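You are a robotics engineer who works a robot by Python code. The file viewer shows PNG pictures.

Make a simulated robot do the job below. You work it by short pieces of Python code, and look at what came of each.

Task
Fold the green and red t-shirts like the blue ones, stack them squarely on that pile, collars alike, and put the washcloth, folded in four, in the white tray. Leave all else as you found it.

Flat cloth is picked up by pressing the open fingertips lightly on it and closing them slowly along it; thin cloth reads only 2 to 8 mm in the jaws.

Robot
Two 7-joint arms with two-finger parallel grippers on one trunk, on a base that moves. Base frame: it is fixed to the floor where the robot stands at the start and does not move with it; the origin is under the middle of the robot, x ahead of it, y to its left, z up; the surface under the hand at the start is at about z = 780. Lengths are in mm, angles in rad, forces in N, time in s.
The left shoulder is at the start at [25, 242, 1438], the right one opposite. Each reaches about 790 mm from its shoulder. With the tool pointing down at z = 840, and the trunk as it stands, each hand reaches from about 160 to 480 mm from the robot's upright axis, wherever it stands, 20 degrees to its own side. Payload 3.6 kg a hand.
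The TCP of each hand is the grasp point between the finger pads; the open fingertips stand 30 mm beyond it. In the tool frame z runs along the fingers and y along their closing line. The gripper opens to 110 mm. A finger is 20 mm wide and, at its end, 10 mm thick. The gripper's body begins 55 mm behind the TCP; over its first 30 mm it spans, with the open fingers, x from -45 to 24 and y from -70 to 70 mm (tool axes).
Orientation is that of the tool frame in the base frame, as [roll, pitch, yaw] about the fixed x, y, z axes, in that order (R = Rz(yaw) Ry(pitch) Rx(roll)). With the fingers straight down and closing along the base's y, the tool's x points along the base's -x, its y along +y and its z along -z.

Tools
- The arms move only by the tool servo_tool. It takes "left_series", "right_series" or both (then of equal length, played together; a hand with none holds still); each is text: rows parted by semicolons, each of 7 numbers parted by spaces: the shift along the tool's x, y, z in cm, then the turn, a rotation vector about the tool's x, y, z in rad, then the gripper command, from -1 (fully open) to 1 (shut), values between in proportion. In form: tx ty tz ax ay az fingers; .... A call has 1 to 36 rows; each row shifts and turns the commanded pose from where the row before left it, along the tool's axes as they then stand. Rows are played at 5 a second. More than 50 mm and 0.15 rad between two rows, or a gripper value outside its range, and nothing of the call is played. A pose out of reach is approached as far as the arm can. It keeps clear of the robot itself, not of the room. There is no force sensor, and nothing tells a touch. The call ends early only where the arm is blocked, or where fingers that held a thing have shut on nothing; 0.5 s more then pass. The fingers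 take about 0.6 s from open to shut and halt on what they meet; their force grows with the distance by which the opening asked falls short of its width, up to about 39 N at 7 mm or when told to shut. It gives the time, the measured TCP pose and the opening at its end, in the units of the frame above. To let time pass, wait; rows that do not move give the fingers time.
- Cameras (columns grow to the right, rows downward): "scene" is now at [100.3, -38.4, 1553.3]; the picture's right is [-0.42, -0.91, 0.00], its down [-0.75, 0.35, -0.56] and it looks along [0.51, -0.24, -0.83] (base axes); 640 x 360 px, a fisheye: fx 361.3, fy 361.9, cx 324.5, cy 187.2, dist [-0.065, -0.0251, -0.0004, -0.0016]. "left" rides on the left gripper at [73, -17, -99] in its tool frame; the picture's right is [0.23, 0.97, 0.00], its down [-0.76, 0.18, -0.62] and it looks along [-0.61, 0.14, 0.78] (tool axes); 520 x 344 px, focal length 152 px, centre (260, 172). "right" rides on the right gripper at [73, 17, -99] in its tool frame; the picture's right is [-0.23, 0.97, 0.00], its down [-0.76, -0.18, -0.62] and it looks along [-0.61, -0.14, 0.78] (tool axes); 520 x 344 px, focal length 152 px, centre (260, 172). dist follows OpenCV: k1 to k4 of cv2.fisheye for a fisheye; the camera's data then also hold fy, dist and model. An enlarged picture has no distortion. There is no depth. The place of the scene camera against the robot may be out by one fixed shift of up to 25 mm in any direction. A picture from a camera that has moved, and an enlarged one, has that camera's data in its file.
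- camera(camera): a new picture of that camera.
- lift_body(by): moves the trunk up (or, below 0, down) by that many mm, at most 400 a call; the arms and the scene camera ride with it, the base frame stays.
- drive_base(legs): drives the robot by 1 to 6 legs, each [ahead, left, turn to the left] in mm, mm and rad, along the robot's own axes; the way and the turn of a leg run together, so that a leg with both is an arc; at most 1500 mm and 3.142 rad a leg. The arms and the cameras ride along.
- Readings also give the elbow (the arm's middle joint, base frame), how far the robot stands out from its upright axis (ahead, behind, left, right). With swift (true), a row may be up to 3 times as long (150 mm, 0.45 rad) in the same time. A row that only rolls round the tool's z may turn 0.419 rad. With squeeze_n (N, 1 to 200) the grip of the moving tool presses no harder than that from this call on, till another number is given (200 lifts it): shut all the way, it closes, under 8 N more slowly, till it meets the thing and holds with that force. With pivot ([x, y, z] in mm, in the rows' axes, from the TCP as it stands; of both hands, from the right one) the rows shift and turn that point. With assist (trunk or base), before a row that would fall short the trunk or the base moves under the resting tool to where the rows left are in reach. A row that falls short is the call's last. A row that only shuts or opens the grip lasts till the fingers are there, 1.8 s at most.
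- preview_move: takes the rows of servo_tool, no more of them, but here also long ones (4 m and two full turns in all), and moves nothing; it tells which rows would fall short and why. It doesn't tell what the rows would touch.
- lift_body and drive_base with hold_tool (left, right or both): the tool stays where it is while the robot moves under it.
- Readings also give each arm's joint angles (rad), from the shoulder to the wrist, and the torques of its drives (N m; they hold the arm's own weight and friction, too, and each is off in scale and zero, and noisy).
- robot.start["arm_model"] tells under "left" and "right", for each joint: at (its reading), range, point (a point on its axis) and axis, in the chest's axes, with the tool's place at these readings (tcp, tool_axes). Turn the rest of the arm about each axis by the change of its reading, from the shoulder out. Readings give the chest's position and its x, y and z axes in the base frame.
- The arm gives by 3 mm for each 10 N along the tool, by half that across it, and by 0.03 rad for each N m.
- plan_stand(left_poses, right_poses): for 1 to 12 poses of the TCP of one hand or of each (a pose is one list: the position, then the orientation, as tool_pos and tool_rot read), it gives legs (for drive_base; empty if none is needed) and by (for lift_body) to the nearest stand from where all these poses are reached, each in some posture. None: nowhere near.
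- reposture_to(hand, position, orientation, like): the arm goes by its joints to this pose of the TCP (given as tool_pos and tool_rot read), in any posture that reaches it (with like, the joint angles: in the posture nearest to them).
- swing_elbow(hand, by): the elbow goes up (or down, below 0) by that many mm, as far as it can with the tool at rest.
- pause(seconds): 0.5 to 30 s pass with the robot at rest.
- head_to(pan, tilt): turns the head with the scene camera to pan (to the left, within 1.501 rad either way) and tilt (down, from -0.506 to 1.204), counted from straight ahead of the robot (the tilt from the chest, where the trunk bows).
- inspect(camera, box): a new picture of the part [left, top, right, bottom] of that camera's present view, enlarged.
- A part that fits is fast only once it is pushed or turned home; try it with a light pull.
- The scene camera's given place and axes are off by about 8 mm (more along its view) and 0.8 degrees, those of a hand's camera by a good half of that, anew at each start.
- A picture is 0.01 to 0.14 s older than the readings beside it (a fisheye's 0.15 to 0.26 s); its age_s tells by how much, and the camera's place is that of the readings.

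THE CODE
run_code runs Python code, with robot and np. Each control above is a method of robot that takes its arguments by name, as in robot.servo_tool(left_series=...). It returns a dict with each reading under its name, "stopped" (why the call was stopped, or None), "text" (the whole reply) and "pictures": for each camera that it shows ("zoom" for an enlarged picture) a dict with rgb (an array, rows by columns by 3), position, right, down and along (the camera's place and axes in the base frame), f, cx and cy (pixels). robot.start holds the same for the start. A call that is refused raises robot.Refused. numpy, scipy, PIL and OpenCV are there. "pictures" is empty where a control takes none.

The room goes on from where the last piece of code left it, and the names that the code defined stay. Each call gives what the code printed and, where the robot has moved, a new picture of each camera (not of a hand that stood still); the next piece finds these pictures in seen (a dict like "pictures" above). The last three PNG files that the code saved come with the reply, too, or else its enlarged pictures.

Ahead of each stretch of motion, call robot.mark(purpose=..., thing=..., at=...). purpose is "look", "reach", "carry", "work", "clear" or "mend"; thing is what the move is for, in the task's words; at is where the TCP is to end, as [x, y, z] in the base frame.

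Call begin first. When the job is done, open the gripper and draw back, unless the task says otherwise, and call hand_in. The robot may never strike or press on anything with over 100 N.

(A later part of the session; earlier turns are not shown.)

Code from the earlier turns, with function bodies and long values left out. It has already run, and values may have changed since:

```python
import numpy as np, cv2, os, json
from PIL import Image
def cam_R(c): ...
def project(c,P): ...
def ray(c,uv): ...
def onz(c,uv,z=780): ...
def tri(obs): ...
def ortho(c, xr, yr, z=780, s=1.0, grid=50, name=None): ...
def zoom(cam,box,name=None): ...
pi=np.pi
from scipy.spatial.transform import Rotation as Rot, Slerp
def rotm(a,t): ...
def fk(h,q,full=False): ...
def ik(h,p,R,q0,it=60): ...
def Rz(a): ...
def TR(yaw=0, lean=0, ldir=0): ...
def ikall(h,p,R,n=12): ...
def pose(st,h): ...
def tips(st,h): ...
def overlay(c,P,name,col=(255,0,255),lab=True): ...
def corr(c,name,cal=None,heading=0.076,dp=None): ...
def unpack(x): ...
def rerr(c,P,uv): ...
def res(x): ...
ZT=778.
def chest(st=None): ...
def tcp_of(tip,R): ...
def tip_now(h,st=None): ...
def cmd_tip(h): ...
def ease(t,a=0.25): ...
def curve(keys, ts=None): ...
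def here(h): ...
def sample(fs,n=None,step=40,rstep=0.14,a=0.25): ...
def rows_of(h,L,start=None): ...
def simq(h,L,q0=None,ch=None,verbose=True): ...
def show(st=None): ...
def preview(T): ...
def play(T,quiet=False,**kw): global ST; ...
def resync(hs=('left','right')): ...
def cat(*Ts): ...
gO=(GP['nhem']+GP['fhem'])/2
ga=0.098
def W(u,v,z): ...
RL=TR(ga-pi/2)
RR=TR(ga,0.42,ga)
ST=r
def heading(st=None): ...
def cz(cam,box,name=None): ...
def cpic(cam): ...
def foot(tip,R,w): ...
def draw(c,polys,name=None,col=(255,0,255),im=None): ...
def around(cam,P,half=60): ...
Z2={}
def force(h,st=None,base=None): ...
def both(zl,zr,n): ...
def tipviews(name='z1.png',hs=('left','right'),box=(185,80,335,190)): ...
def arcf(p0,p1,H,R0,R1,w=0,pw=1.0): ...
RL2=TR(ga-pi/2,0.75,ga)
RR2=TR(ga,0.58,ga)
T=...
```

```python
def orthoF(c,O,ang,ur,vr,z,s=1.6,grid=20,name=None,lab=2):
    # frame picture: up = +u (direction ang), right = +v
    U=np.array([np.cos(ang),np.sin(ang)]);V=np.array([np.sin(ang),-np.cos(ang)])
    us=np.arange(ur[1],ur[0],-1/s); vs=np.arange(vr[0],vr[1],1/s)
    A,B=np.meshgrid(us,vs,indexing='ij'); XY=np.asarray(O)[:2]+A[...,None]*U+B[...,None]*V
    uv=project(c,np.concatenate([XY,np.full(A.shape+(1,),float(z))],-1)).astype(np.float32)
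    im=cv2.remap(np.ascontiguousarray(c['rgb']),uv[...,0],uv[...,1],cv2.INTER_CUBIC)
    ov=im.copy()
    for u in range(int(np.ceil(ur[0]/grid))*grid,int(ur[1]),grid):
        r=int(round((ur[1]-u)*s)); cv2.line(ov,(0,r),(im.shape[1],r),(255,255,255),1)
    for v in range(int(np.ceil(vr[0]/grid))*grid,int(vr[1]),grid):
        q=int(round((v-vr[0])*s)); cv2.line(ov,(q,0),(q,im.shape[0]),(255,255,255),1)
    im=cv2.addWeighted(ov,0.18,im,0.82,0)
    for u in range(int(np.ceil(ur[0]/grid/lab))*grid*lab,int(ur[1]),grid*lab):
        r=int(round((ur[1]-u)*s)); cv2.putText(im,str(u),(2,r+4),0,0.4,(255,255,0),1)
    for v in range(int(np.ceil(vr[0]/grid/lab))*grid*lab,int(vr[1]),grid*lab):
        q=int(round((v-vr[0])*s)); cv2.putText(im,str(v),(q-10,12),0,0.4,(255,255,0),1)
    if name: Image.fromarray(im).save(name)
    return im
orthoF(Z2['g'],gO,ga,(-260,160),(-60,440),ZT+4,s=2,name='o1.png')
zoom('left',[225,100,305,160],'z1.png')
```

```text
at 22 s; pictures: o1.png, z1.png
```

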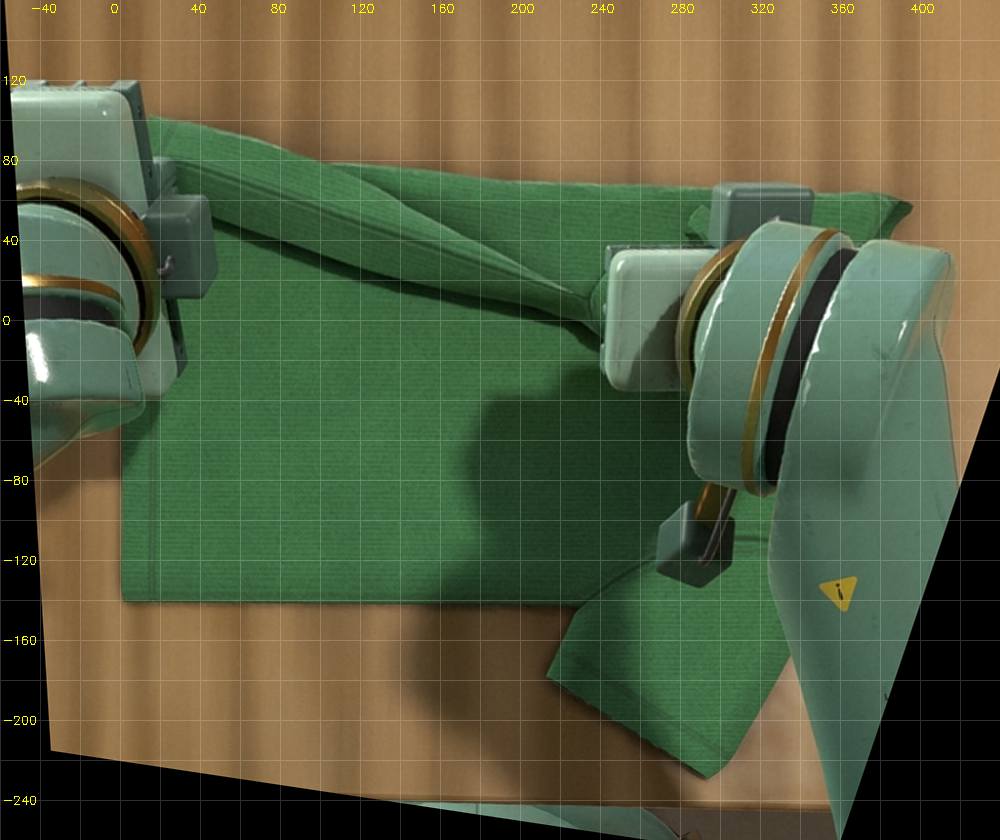

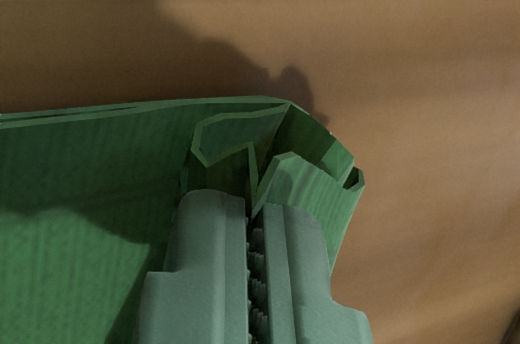

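```python
resync()
def go(T,quiet=False,**kw):
    n=len(next(iter(T.values())))
    t=preview(T)
    if 'every row is in reach' not in t:
        print('NOT PLAYED:',t); return None
    return play(T,quiet,**kw)
def uv_of(P,O=None,ang=None):
    O=gO if O is None else O; ang=ga if ang is None else ang
    d=np.asarray(P)[:2]-np.asarray(O)[:2]; return np.array([d@[np.cos(ang),np.sin(ang)],d@[np.sin(ang),-np.cos(ang)]])
print('curl front',uv_of(onz(corr(seen['right'],'right'),(265,107),792)))
RR3=TR(ga+0.15,0.3,ga); RR4=TR(ga+0.15,0.55,ga)
robot.mark(purpose='mend',thing='green t-shirt',at=tcp_of(W(60,288,ZT+15),RR4).round().tolist())
fr=curve([here('right'),(W(45,288,ZT+88),RR3,0),(W(118,288,ZT+108),RR3,0),(W(66,288,ZT+84),TR(ga+0.15,0.45,ga),0),(W(58,288,ZT+16),RR4,0)])
fl=curve([here('left'),(W(80,20,ZT+32),TR(ga-pi/2,0.6,ga),0),(W(66,20,ZT+18),RL2,0)])
T=sample({'left':fl,'right':fr},n=16,a=0.12)
if go(T):
    tipviews('z1.png',box=(130,20,390,190))
    c=cz('scene',[190,110,440,350]); orthoF(c,gO,ga,(-260,160),(-60,440),ZT+4,s=2,name='o1.png')
```

```text
curl front [-24.917 277.644]
left tip [ 704.9 -171.   795.9] cmd [ 704.9 -171.5  796. ] w 1.5 q [0.222, 0.48, -0.763, 1.894, 0.223, -1.356, -0.241] tq [7.0, 2.58, 2.9, 5.5, -0.65, 0.08, 0.01]
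right tip [ 723.1 -439.4  794.5] cmd [ 723.1 -439.   794. ] w 2.6 q [0.108, -0.063, -0.394, 1.798, 2.436, 1.555, 2.897] tq [5.53, -2.38, 0.03, 7.05, -0.35, -0.25, -0.02]
at 26 s; pictures: scene, right, left, z1.png, o1.png
```

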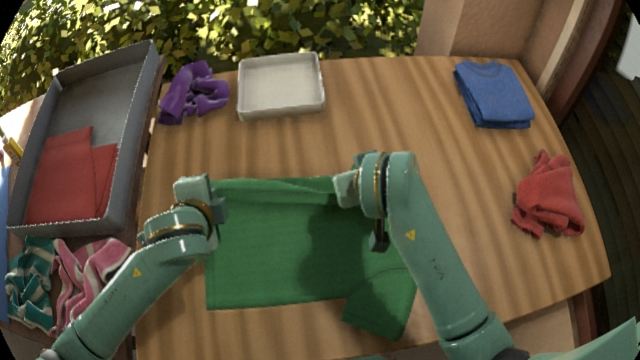

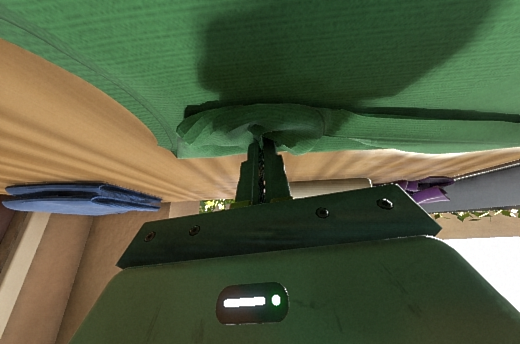

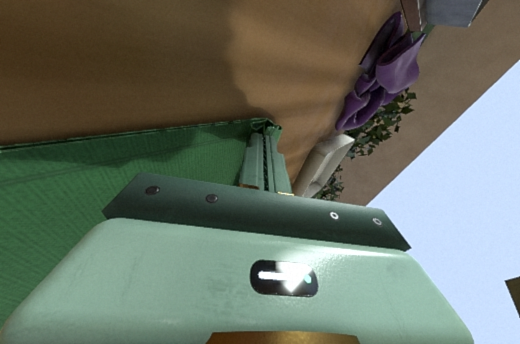

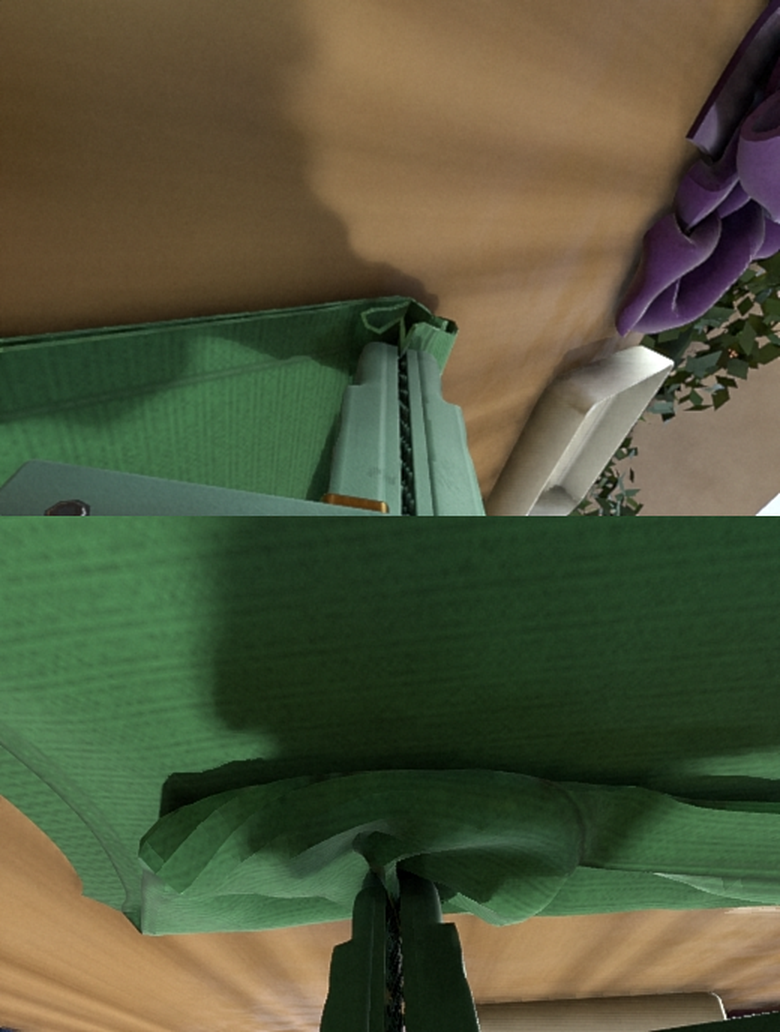

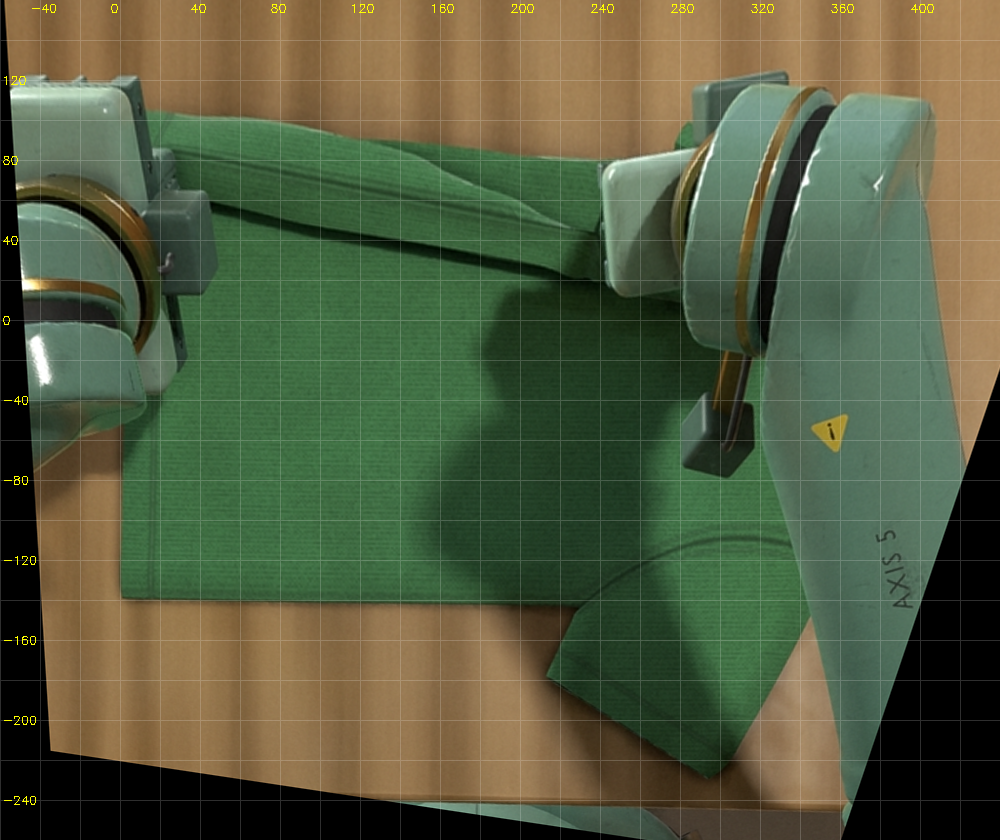

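```python
robot.mark(purpose='clear',thing='green t-shirt',at=tcp_of(W(20,300,ZT+60),RR4).round().tolist())
fl=curve([here('left'),(W(62,20,ZT+19),RL2,14),(W(40,20,ZT+21),RL2,16),(W(10,15,ZT+60),TR(ga-pi/2,0.5,ga),28)],ts=[0,2,4,7])
fr=curve([here('right'),(W(56,288,ZT+16),RR4,30),(W(35,288,ZT+20),RR4,36),(W(20,300,ZT+60),TR(ga+0.4,0.4,ga),36)],ts=[0,2,4,7])
T=sample({'left':fl,'right':fr},n=7,a=0)
if go(T):
    tipviews('z1.png',box=(130,0,390,170))
    c=cz('scene',[190,110,440,350]); orthoF(c,gO,ga,(-260,160),(-60,440),ZT+4,s=2,name='o1.png')
```

```text
left tip [ 648.1 -172.   838. ] cmd [ 648.7 -172.   838. ] w 28.5 q [0.168, 0.443, -0.613, 2.149, 0.667, -1.876, -0.222] tq [6.16, 1.99, 2.34, 5.34, -0.42, -0.1, 0.08]
right tip [ 685.8 -454.7  838.7] cmd [ 686.5 -454.7  838. ] w 35.5 q [0.155, 0.014, -0.443, 1.998, 2.321, 2.059, 2.44] tq [5.9, -2.43, 0.86, 6.26, -0.14, -0.19, -0.03]
at 28 s; pictures: scene, right, left, z1.png, o1.png
```

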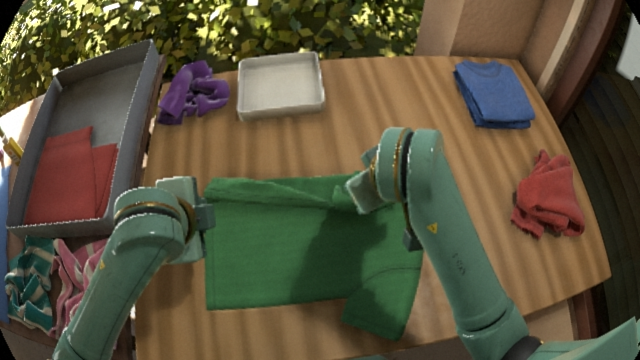

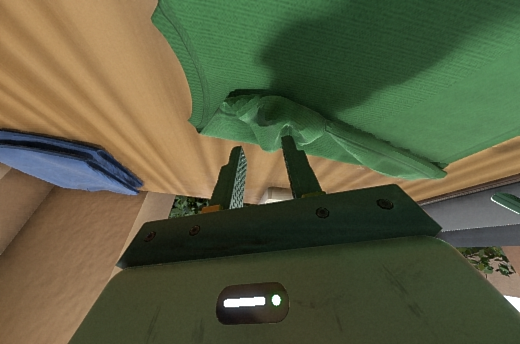

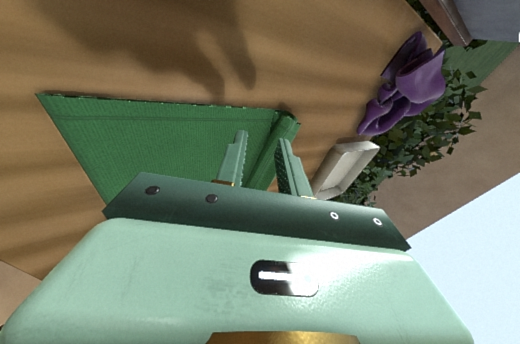

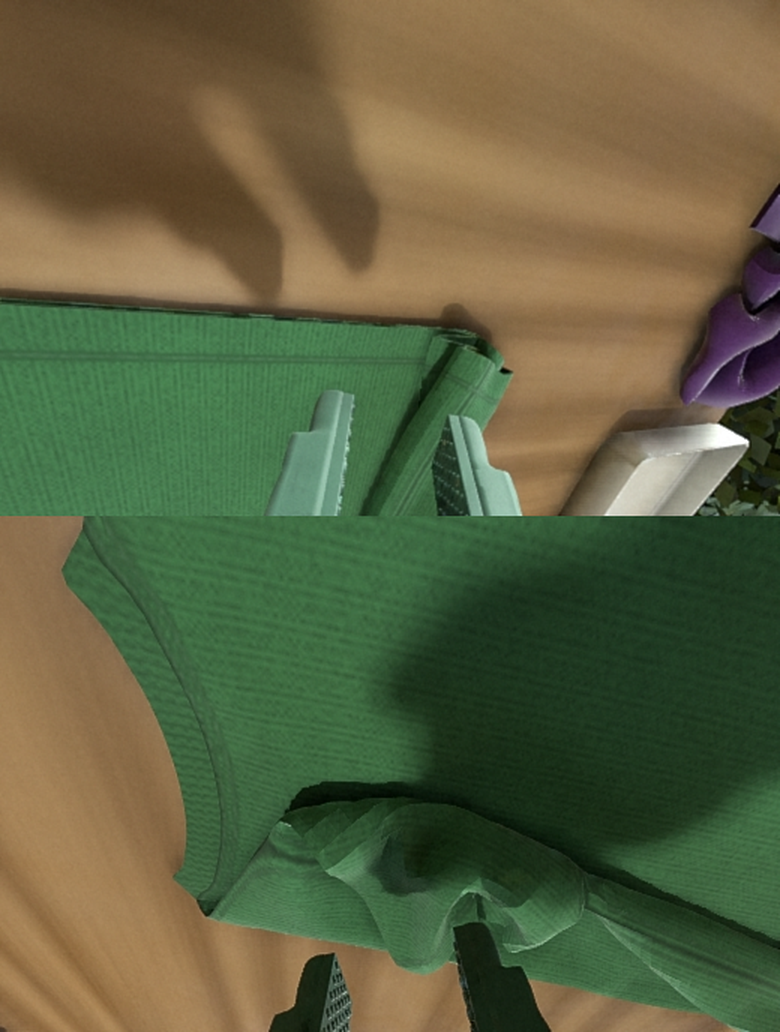

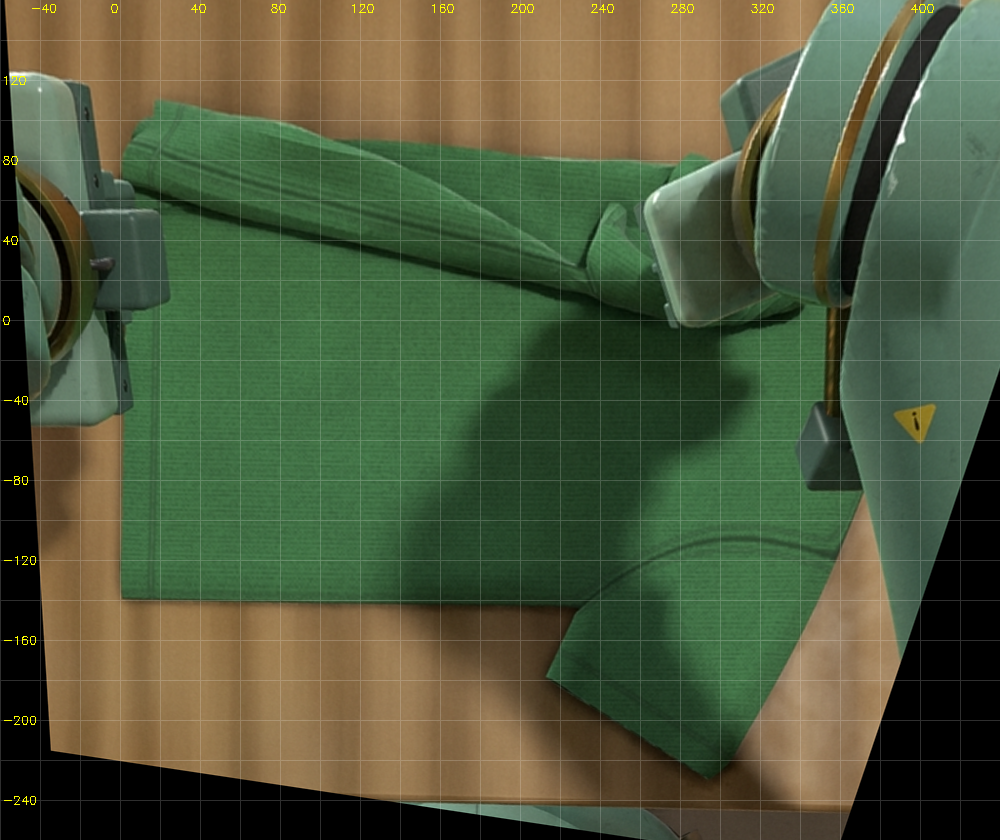

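```python
A1=cz('left',[255,98,315,150],'z1.png')
A2=cz('scene',[195,165,255,220],'z2.png')
A3=cz('right',[195,80,345,165],'z3.png')
```

```text
at 28 s; pictures: z1.png, z2.png, z3.png
```

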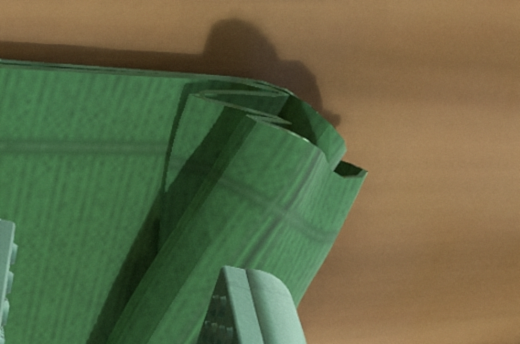

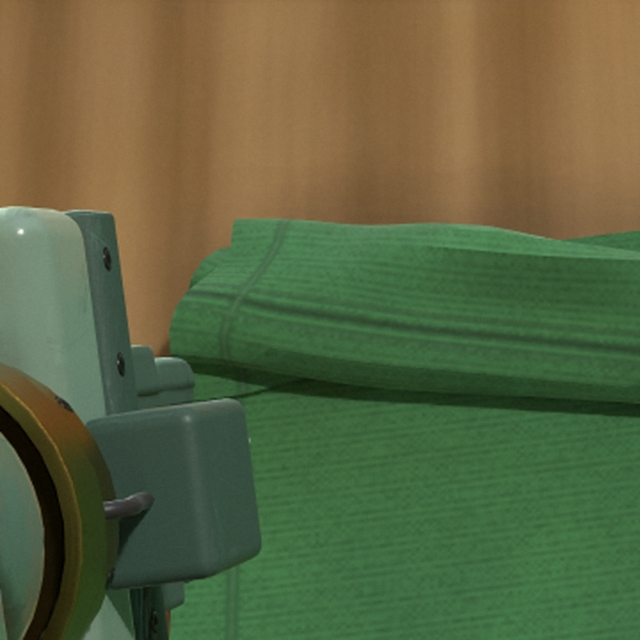

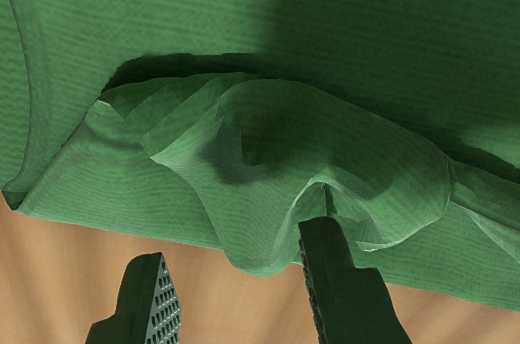

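```python
A4=cz('scene',[325,160,385,220],'z1.png')
for nm,a,b in [('seam/stitch',(300,213),(243,295)),('outer ridge',(367,173),(233,220)),('pleat',(248,114),(169,345))]:
    P,e=tri([(A1,a),(A2,b)]); print(nm,uv_of(P).round(0),(P[2]-ZT).round(0),np.round(e,1))
for nm,a in [('tip',(262,275)),('upper edge',(150,157)),('shoulder',(100,100)),('armpit',(450,165)),('lower tip',(375,250)),('pleat',(322,180)),('fold@collar',(15,208)),('foldmid',(225,247))]:
    print(nm,[uv_of(onz(A3,a,ZT+h)).round(0) for h in (5,15,25)])
```

```text
seam/stitch [79. 23.] 20.0 [2.7 2.7]
outer ridge [107.  19.] 11.0 [1. 1.]
pleat [67.  4.] 14.0 [0.8 0.8]
tip [array([ 95., 278.]), array([ 82., 280.]), array([ 68., 283.])]
upper edge [array([ 38., 330.]), array([ 28., 329.]), array([ 19., 328.])]
shoulder [array([ 18., 347.]), array([ 10., 344.]), array([  2., 342.])]
armpit [array([ 19., 230.]), array([ 11., 235.]), array([  3., 241.])]
lower tip [array([ 66., 236.]), array([ 55., 241.]), array([ 44., 247.])]
pleat [array([ 35., 269.]), array([ 25., 272.]), array([ 16., 275.])]
fold@collar [array([ 76., 383.]), array([ 64., 379.]), array([ 52., 374.])]
foldmid [array([ 80., 297.]), array([ 67., 298.]), array([ 55., 299.])]
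at 28 s; pictures: z1.png
```

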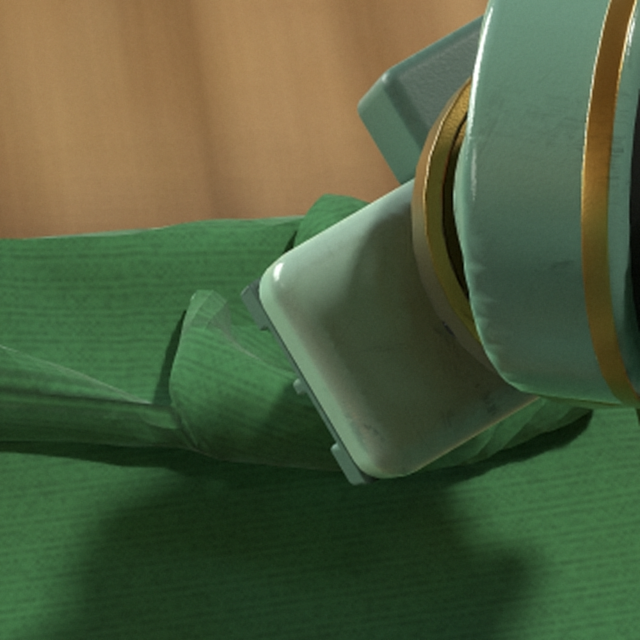

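```python
for nm,a,b in [('tip',(268,276),(330,196)),('lower tip',(368,250),(203,292)),('armpit',(450,205),(172,408))]:
    P,e=tri([(A3,a),(A4,b)]); print(nm,uv_of(P).round(0),(P[2]-ZT).round(0),np.round(e,1))
RA_R=TR(ga+pi/2); RL=TR(ga-pi/2)
robot.mark(purpose='mend',thing='green t-shirt',at=tcp_of(W(70,285,ZT+40),RA_R).round().tolist())
T=sample({'left':curve([here('left'),(W(78,20,ZT+40),RL,22)]),'right':curve([here('right'),(W(72,287,ZT+42),RA_R,30)])},a=0.12)
if go(T):
    B1=cz('left',[215,85,335,165],'z1.png'); B2=cz('right',[185,75,335,175],'z2.png')
```

```text
tip [ 69. 281.] 26.0 [1.3 1.3]
lower tip [ 50. 246.] 19.0 [0.7 0.7]
armpit [ 16. 232.] 24.0 [1.6 1.6]
left tip [ 717.2 -170.6  818.1] cmd [ 716.8 -170.4  818. ] w 22.6 q [0.578, 0.18, -0.464, 1.499, 1.246, -2.351, -0.216] tq [11.57, 0.89, 2.04, 5.68, -0.13, -0.01, 0.03]
right tip [ 736.9 -437.   820.5] cmd [ 737.  -436.7  820. ] w 29.6 q [0.6, 0.012, -0.496, 1.426, 2.506, 2.36, 1.18] tq [9.34, -2.12, 2.35, 5.9, -0.02, -0.04, 0.0]
at 31 s; pictures: scene, right, left, z1.png, z2.png
```

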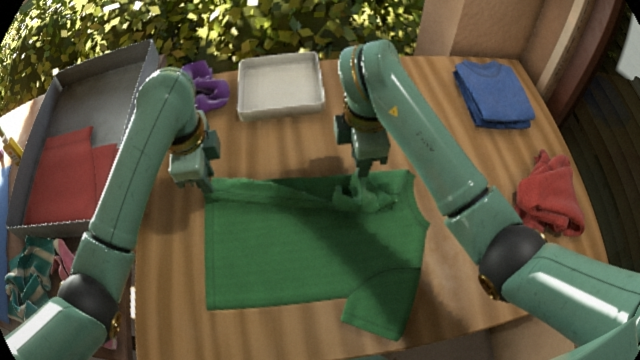

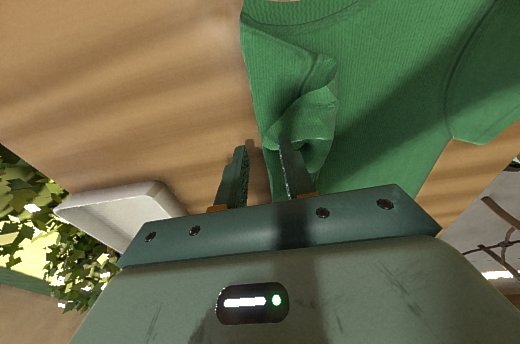

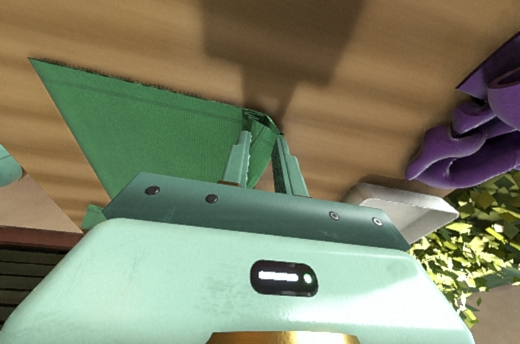

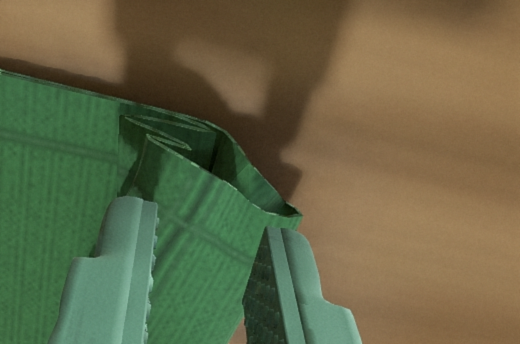

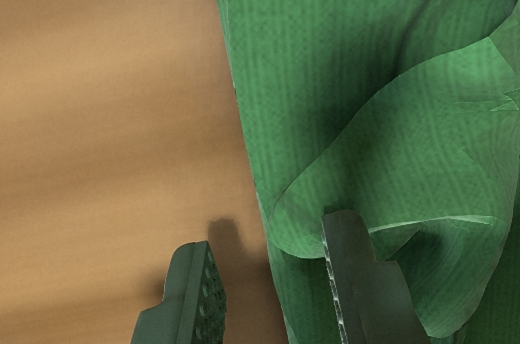

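```python
B3=cz('scene',[322,160,412,225],'z1.png')
for nm,obs in [('seam/stitch',[(A1,(300,213)),(B1,(182,225))]),('seam end',[(A1,(331,168)),(B1,(213,176))]),('outer ridge',[(A1,(367,173)),(B1,(302,215))]),('pleat',[(A1,(248,114)),(B1,(148,134))]),('pleat low',[(A1,(192,94)),(B1,(120,115))]),
   ('tip',[(A3,(268,276)),(A4,(330,196)),(B2,(272,235))])]:
    P,e=tri(obs); print(nm,uv_of(P).round(0),(P[2]-ZT).round(0),np.round(e,1))
a=draw(B2,foot(W(62,290,ZT+22),RA_R,30)); b=draw(B1,foot(W(78,20,ZT+18),RL,22))
Image.fromarray(np.vstack([a,b])).save('z2.png')
```

```text
seam/stitch [74. 19.] 29.0 [0.8 0.8]
seam end [78.  8.] 28.0 [1. 1.]
outer ridge [104.  17.] 14.0 [0.4 0.4]
pleat [62.  4.] 18.0 [0.6 0.6]
pleat low [55.  4.] 9.0 [0.7 0.7]
tip [ 71. 282.] 23.0 [2.2 1.1 1.3]
at 31 s; pictures: z1.png, z2.png
```

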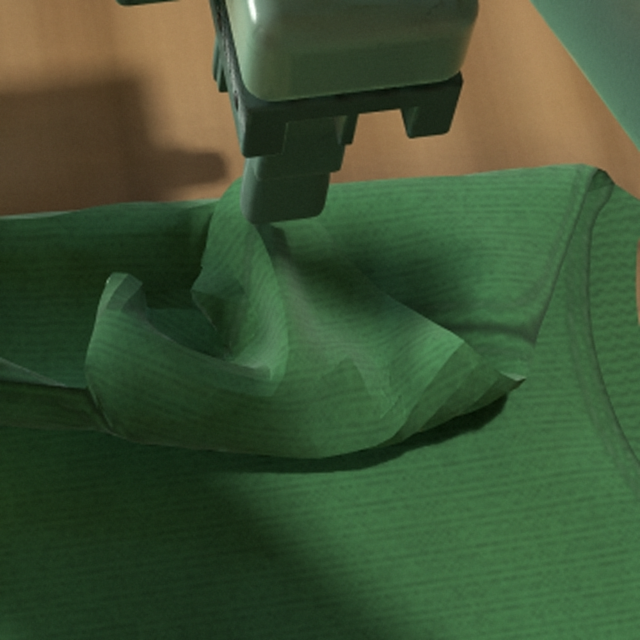

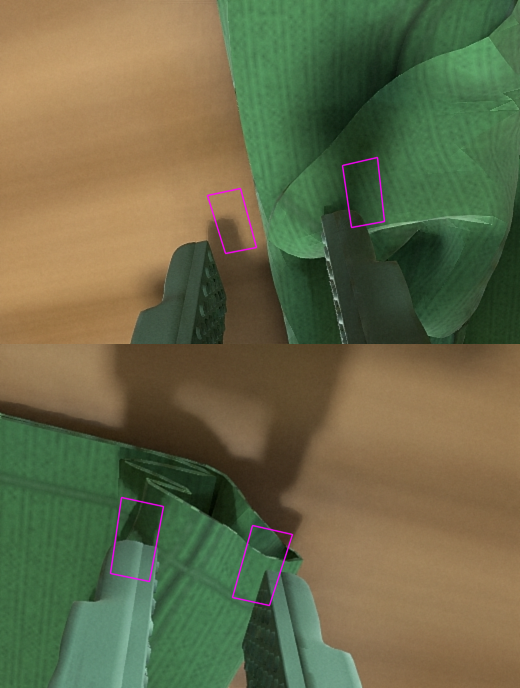

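```python
robot.mark(purpose='mend',thing='green t-shirt',at=tcp_of(W(100,292,ZT+143),RA_R).round().tolist())
T=sample({'left':curve([here('left'),(W(77,20,ZT+26),RL,32),(W(77,20,ZT+13),RL,32)]),'right':curve([here('right'),(W(65,286,ZT+28),RA_R,34),(W(65,286,ZT+12),RA_R,34)])},n=4)
T=cat(T,{'left':[(W(77,20,ZT+13),RL,w) for w in (24,16,8,0,0)],'right':[(W(65-(34-w)*0.25,286,ZT+12),RA_R,w) for w in (25,17,8,0,0)]})
if go(T):
    tipviews('z1.png',box=(205,90,325,170))
```

```text
left tip [ 716.1 -169.8  790.8] cmd [ 715.8 -170.4  791. ] w 3.0 q [0.562, 0.192, -0.497, 1.438, 1.154, -2.201, -0.311] tq [11.6, 1.14, 2.24, 5.25, -0.05, -0.09, 0.03]
right tip [ 721.5 -437.9  790.5] cmd [ 721.5 -437.2  790. ] w 2.6 q [0.517, -0.017, -0.456, 1.421, 2.496, 2.262, 1.204] tq [8.42, -2.59, 1.47, 5.85, -0.05, -0.07, 0.08]
at 33 s; pictures: scene, right, left, z1.png
```

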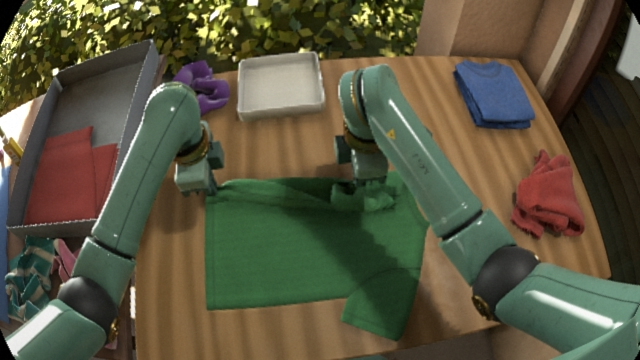

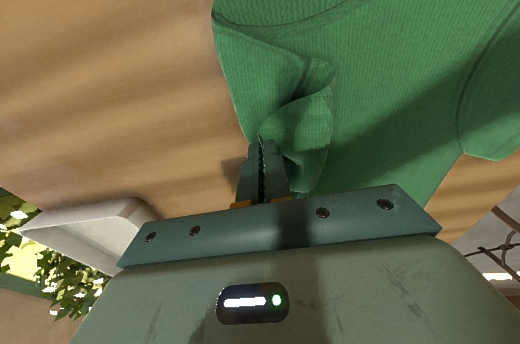

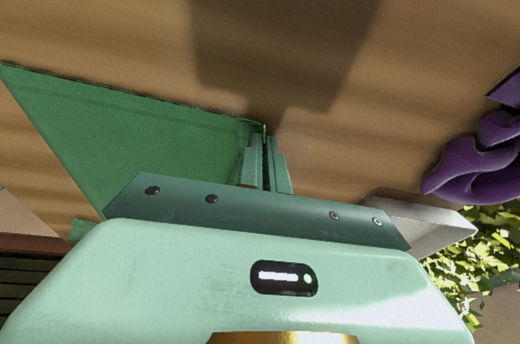

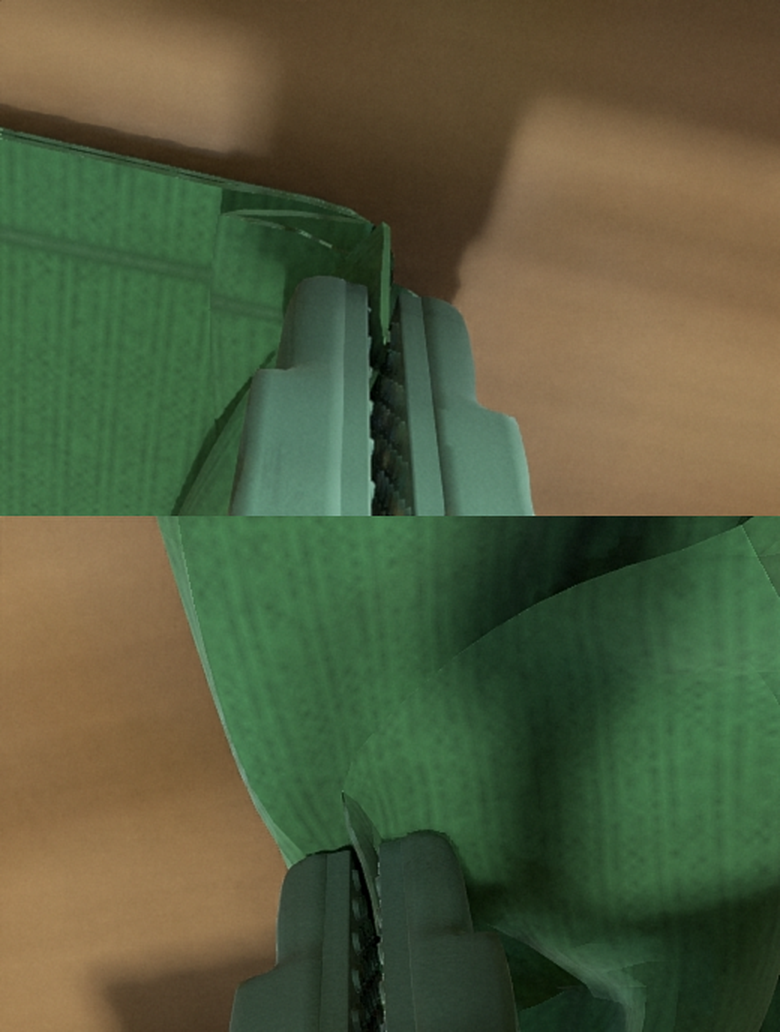

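```python
T=sample({'left':curve([here('left'),(W(88,20,ZT+36),RL,0),(W(100,20,ZT+52),RL,0)]),'right':curve([here('right'),(W(72,289,ZT+80),RA_R,0),(W(102,293,ZT+143),RA_R,0)])},n=7)
if go(T):
    tipviews('z1.png',box=(160,50,360,180))
    c=cz('scene',[190,110,440,350],'z2.png')
```

```text
left tip [ 739.3 -168.1  830.5] cmd [ 738.7 -168.2  830. ] w 3.0 q [0.651, 0.164, -0.457, 1.422, 1.257, -2.353, -0.236] tq [12.47, 0.99, 2.11, 4.75, -0.43, -0.33, 0.01]
right tip [ 767.1 -440.1  921.5] cmd [ 767.4 -439.7  921. ] w 2.6 q [0.866, 0.115, -0.618, 1.463, 2.522, 2.724, 1.054] tq [10.7, -0.9, 4.54, 5.64, -0.37, -0.21, 0.07]
at 35 s; pictures: scene, right, left, z1.png, z2.png
```

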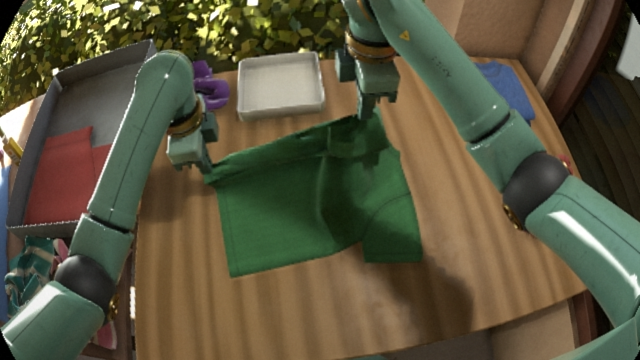

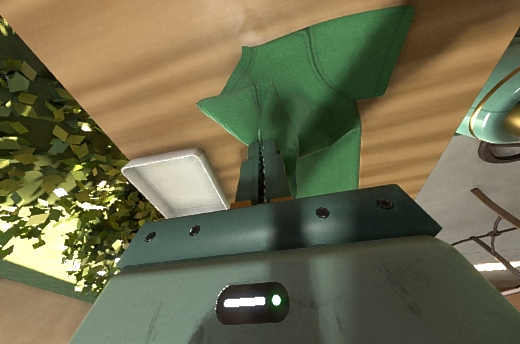

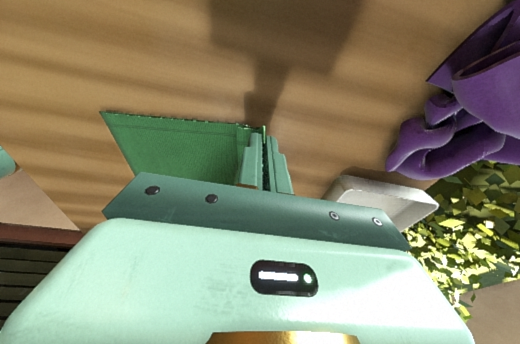

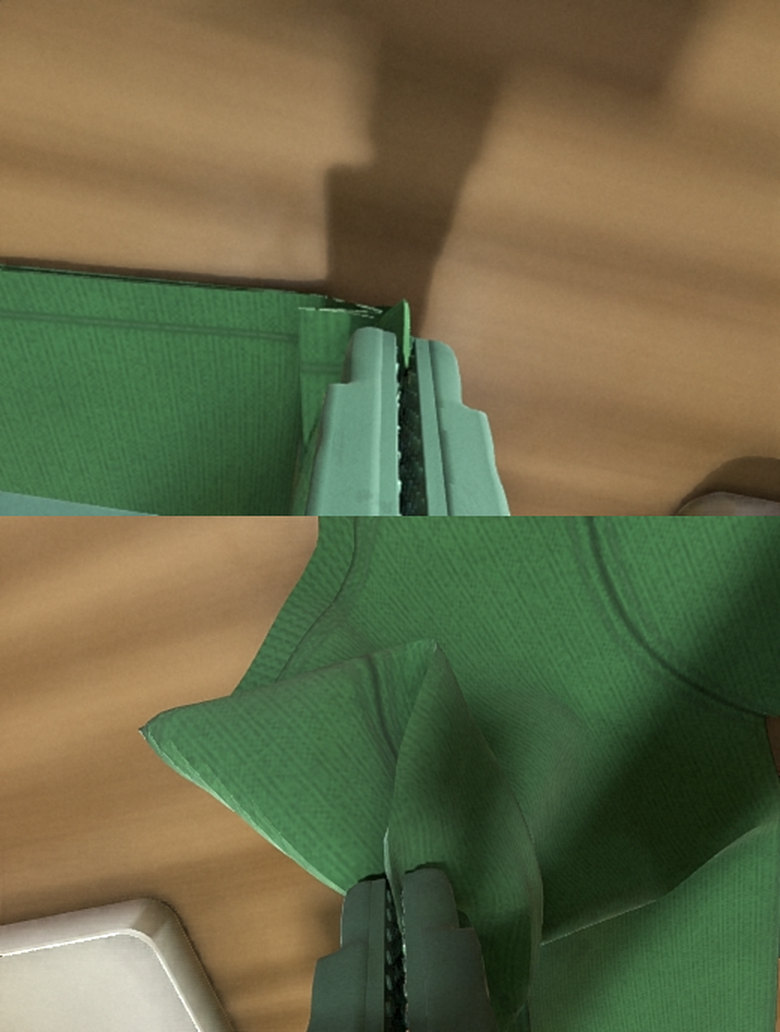

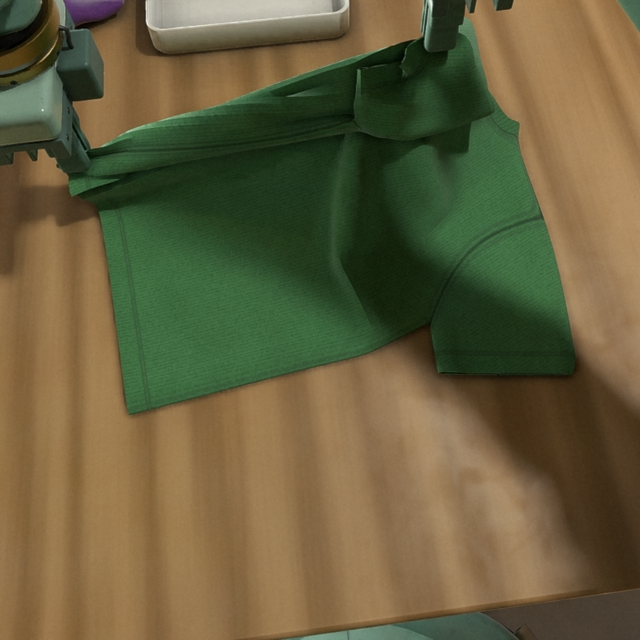

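```python
orthoF(c,gO,ga,(-200,300),(-60,440),ZT+3,s=1.8,name='o1.png')
for nm,p in dict(nhem=(128,414),narm=(432,322),nsl=(438,374),nsu=(575,375),nsh=(542,217),ncol=(519,124),trayL=(150,52),trayR=(345,36)).items(): print(nm,uv_of(onz(c,p,ZT+2)).round(0))
zoom('scene',[195,140,265,205],'z1.png'); zoom('scene',[315,100,405,180],'z2.png')
```

```text
nhem [-86.  45.]
narm [-51. 271.]
nsl [-90. 267.]
nsu [-106.  364.]
nsh [ 23. 375.]
ncol [113. 380.]
trayL [241.  70.]
trayR [232. 247.]
at 35 s; pictures: o1.png, z1.png, z2.png
```

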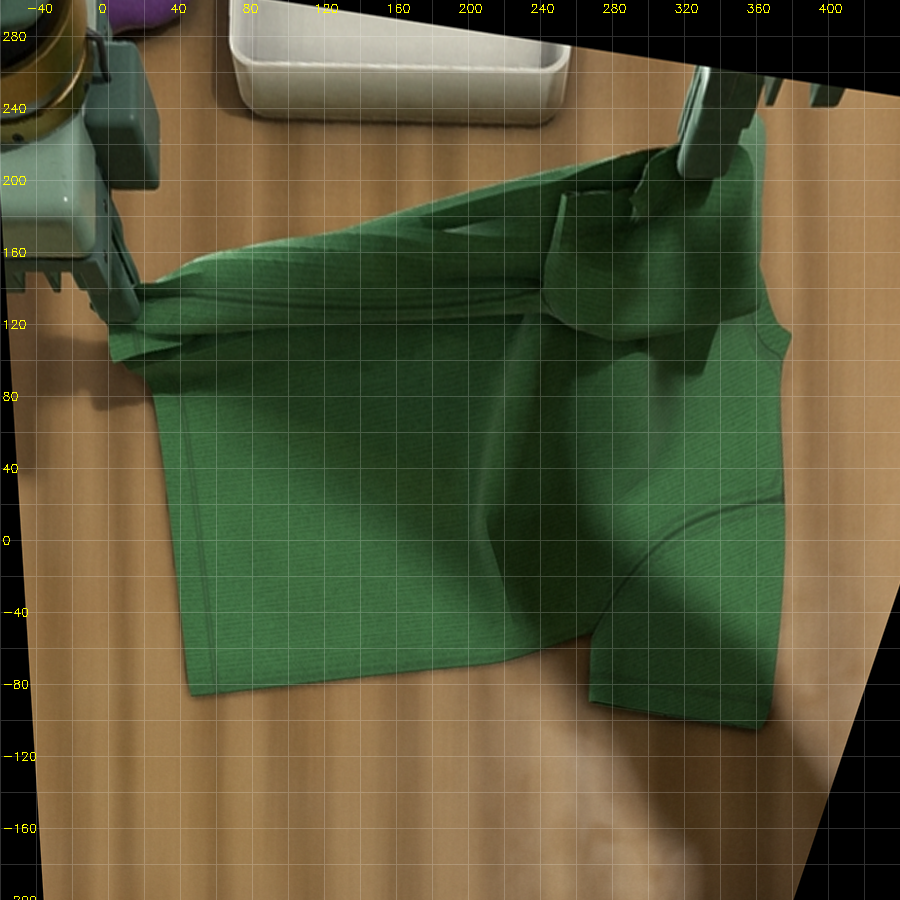

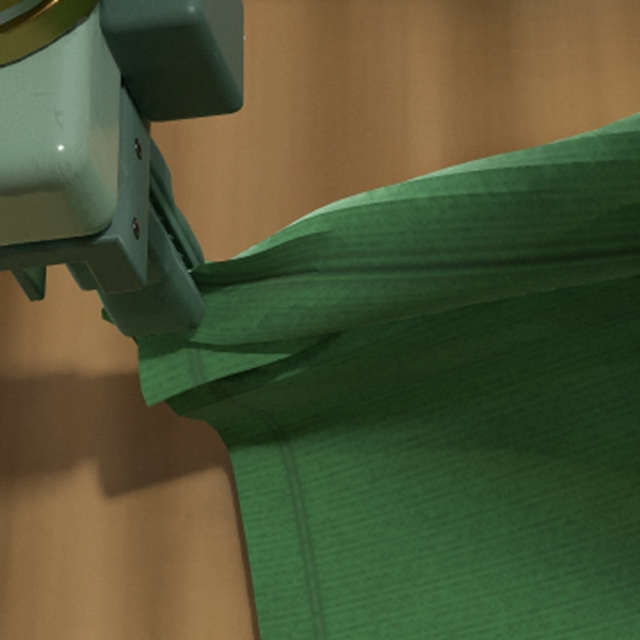

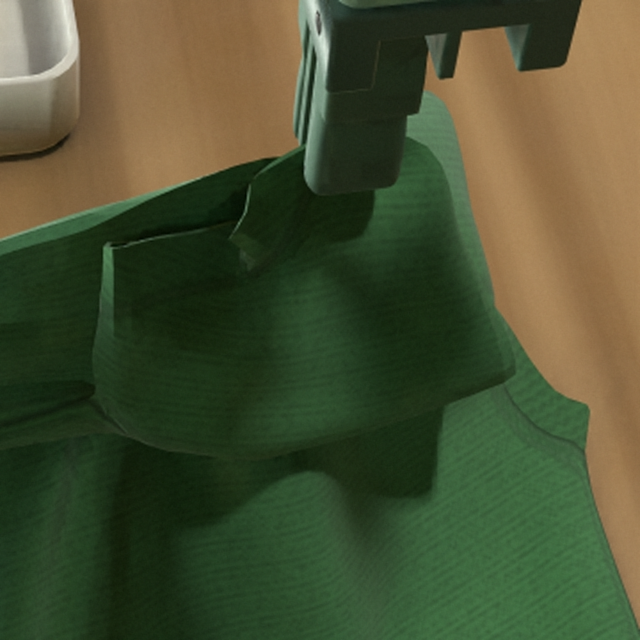

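```python
RLa=TR(ga-pi/2,0.15,ga); RRa=TR(ga+pi/2,0.3,ga)
robot.mark(purpose='mend',thing='green t-shirt',at=tcp_of(W(176,291,ZT+12),RRa).round().tolist())
T=sample({'left':curve([here('left'),(W(128,21,ZT+36),RLa,0),(W(150,22,ZT+16),RLa,0),(W(165,22,ZT+12),RLa,0)],ts=[0,1,2,2.6]),'right':curve([here('right'),(W(138,293,ZT+92),TR(ga+pi/2,0.2,ga),0),(W(162,292,ZT+25),RRa,0),(W(176,291,ZT+12),RRa,0)],ts=[0,1,2,2.6])},n=10,a=0.15)
if go(T):
    tipviews('z1.png',box=(160,50,360,180))
    c=cz('scene',[190,100,440,340]); orthoF(c,gO,ga,(-200,300),(-60,440),ZT+3,s=1.8,name='o1.png')
```

```text
left tip [ 803.8 -163.8  789.9] cmd [ 803.6 -163.8  790. ] w 3.0 q [0.759, 0.155, -0.567, 1.112, 0.948, -1.803, -0.564] tq [13.74, 0.29, 2.23, 5.59, -0.18, -0.09, 0.06]
right tip [ 840.6 -431.   792. ] cmd [ 840.9 -430.5  790. ] w 2.6 q [0.654, -0.166, -0.234, 1.098, 2.548, 1.655, 1.342] tq [9.49, -2.53, 0.24, 6.41, -0.09, -0.17, -0.07]
at 37 s; pictures: scene, right, left, z1.png, o1.png
```

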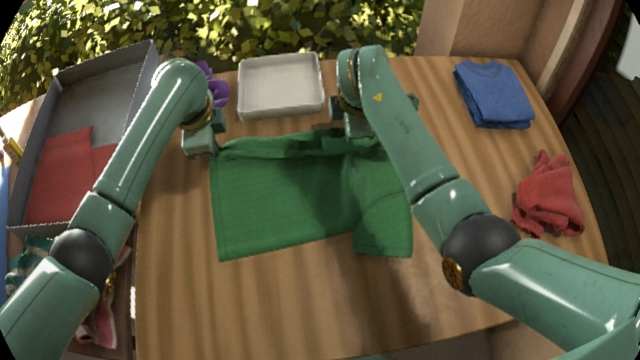

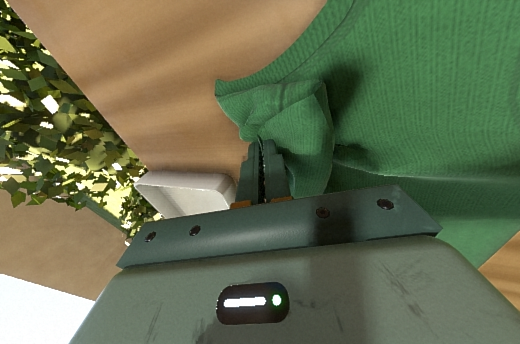

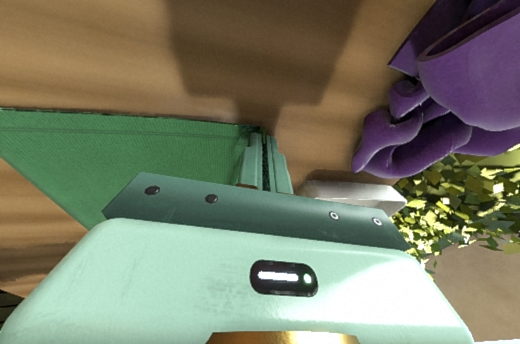

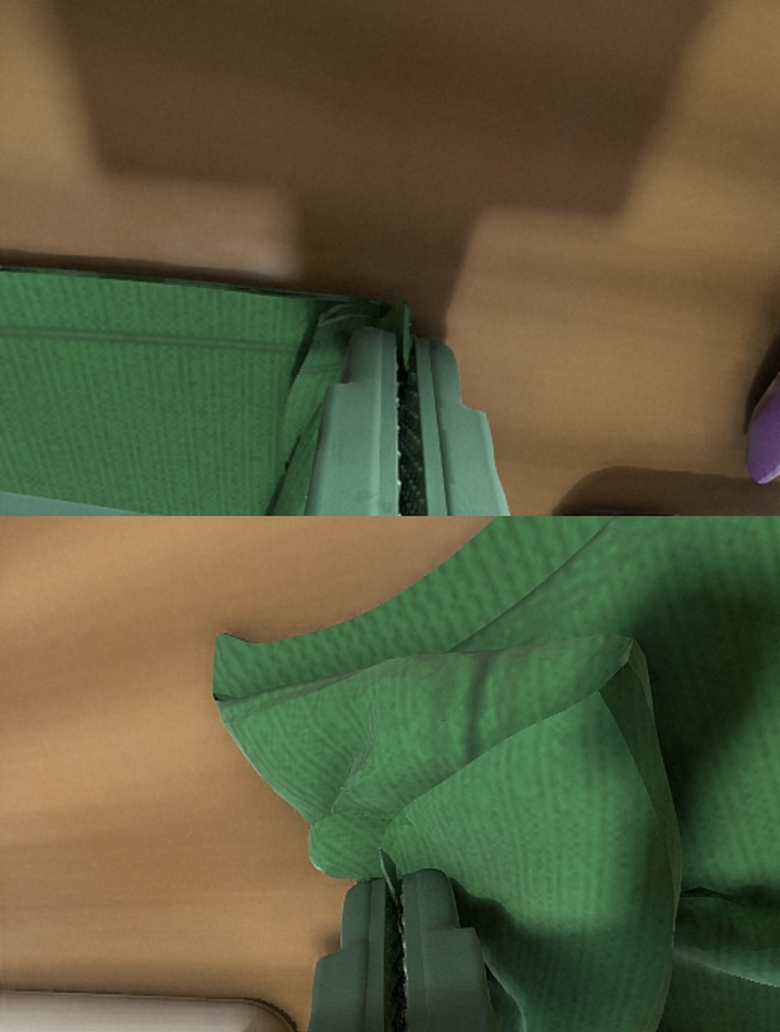

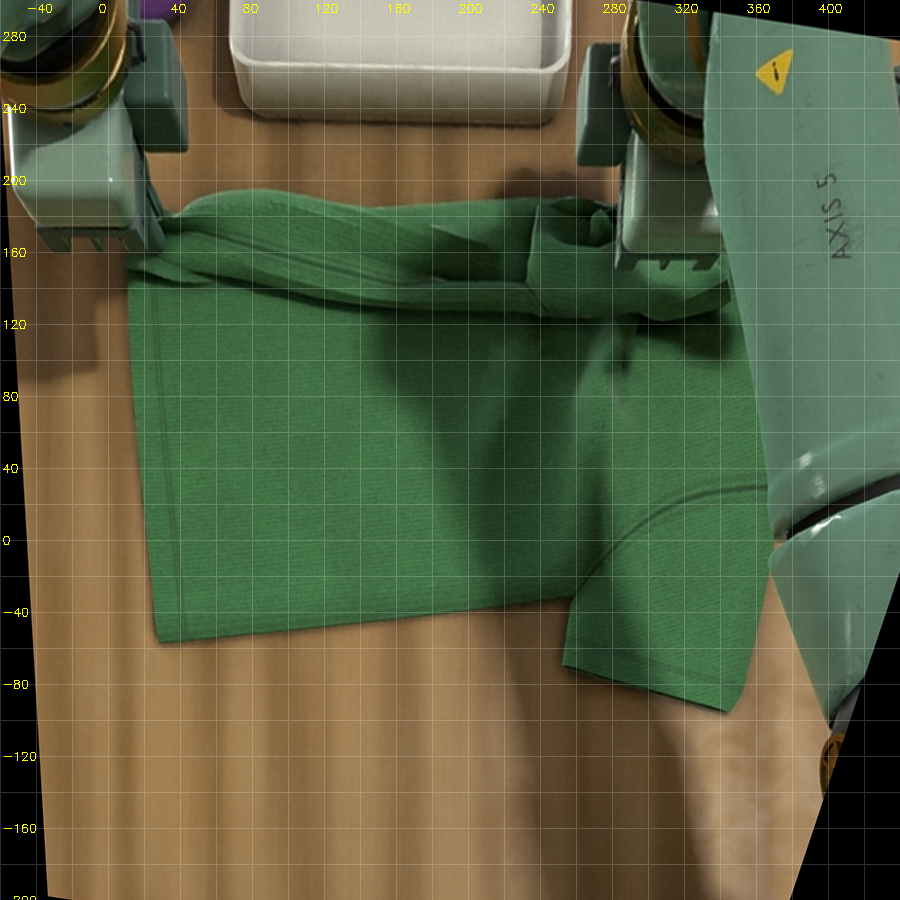

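```python
robot.mark(purpose='mend',thing='green t-shirt',at=tcp_of(W(175,345,ZT+55),RRa).round().tolist())
T=sample({'right':curve([here('right'),(W(170,291,ZT+16),RRa,20),(W(168,293,ZT+42),RRa,22),(W(175,345,ZT+58),RRa,14)],ts=[0,2,4,7])},n=7,a=0)
if go(T):
    C1=cz('right',[170,60,380,200],'z1.png')
    C2=cz('scene',[300,100,440,270],'z2.png')
    c=cz('scene',[190,100,440,340]); orthoF(c,gO,ga,(-200,300),(-60,440),ZT+3,s=1.8,name='o1.png')
```

```text
left tip [ 803.8 -163.6  789.7] cmd [ 803.6 -163.8  790. ] w 3.0 q [0.759, 0.155, -0.567, 1.115, 0.949, -1.805, -0.562] tq [14.26, -0.02, 2.33, 5.21, -0.15, 0.02, 0.01]
right tip [ 845.6 -485.3  837.7] cmd [ 845.2 -484.3  836. ] w 13.7 q [0.639, -0.082, -0.171, 1.311, 2.506, 1.89, 1.134] tq [10.47, -2.11, -0.1, 6.25, -0.17, -0.24, 0.02]
at 39 s; pictures: scene, right, z1.png, z2.png, o1.png
```

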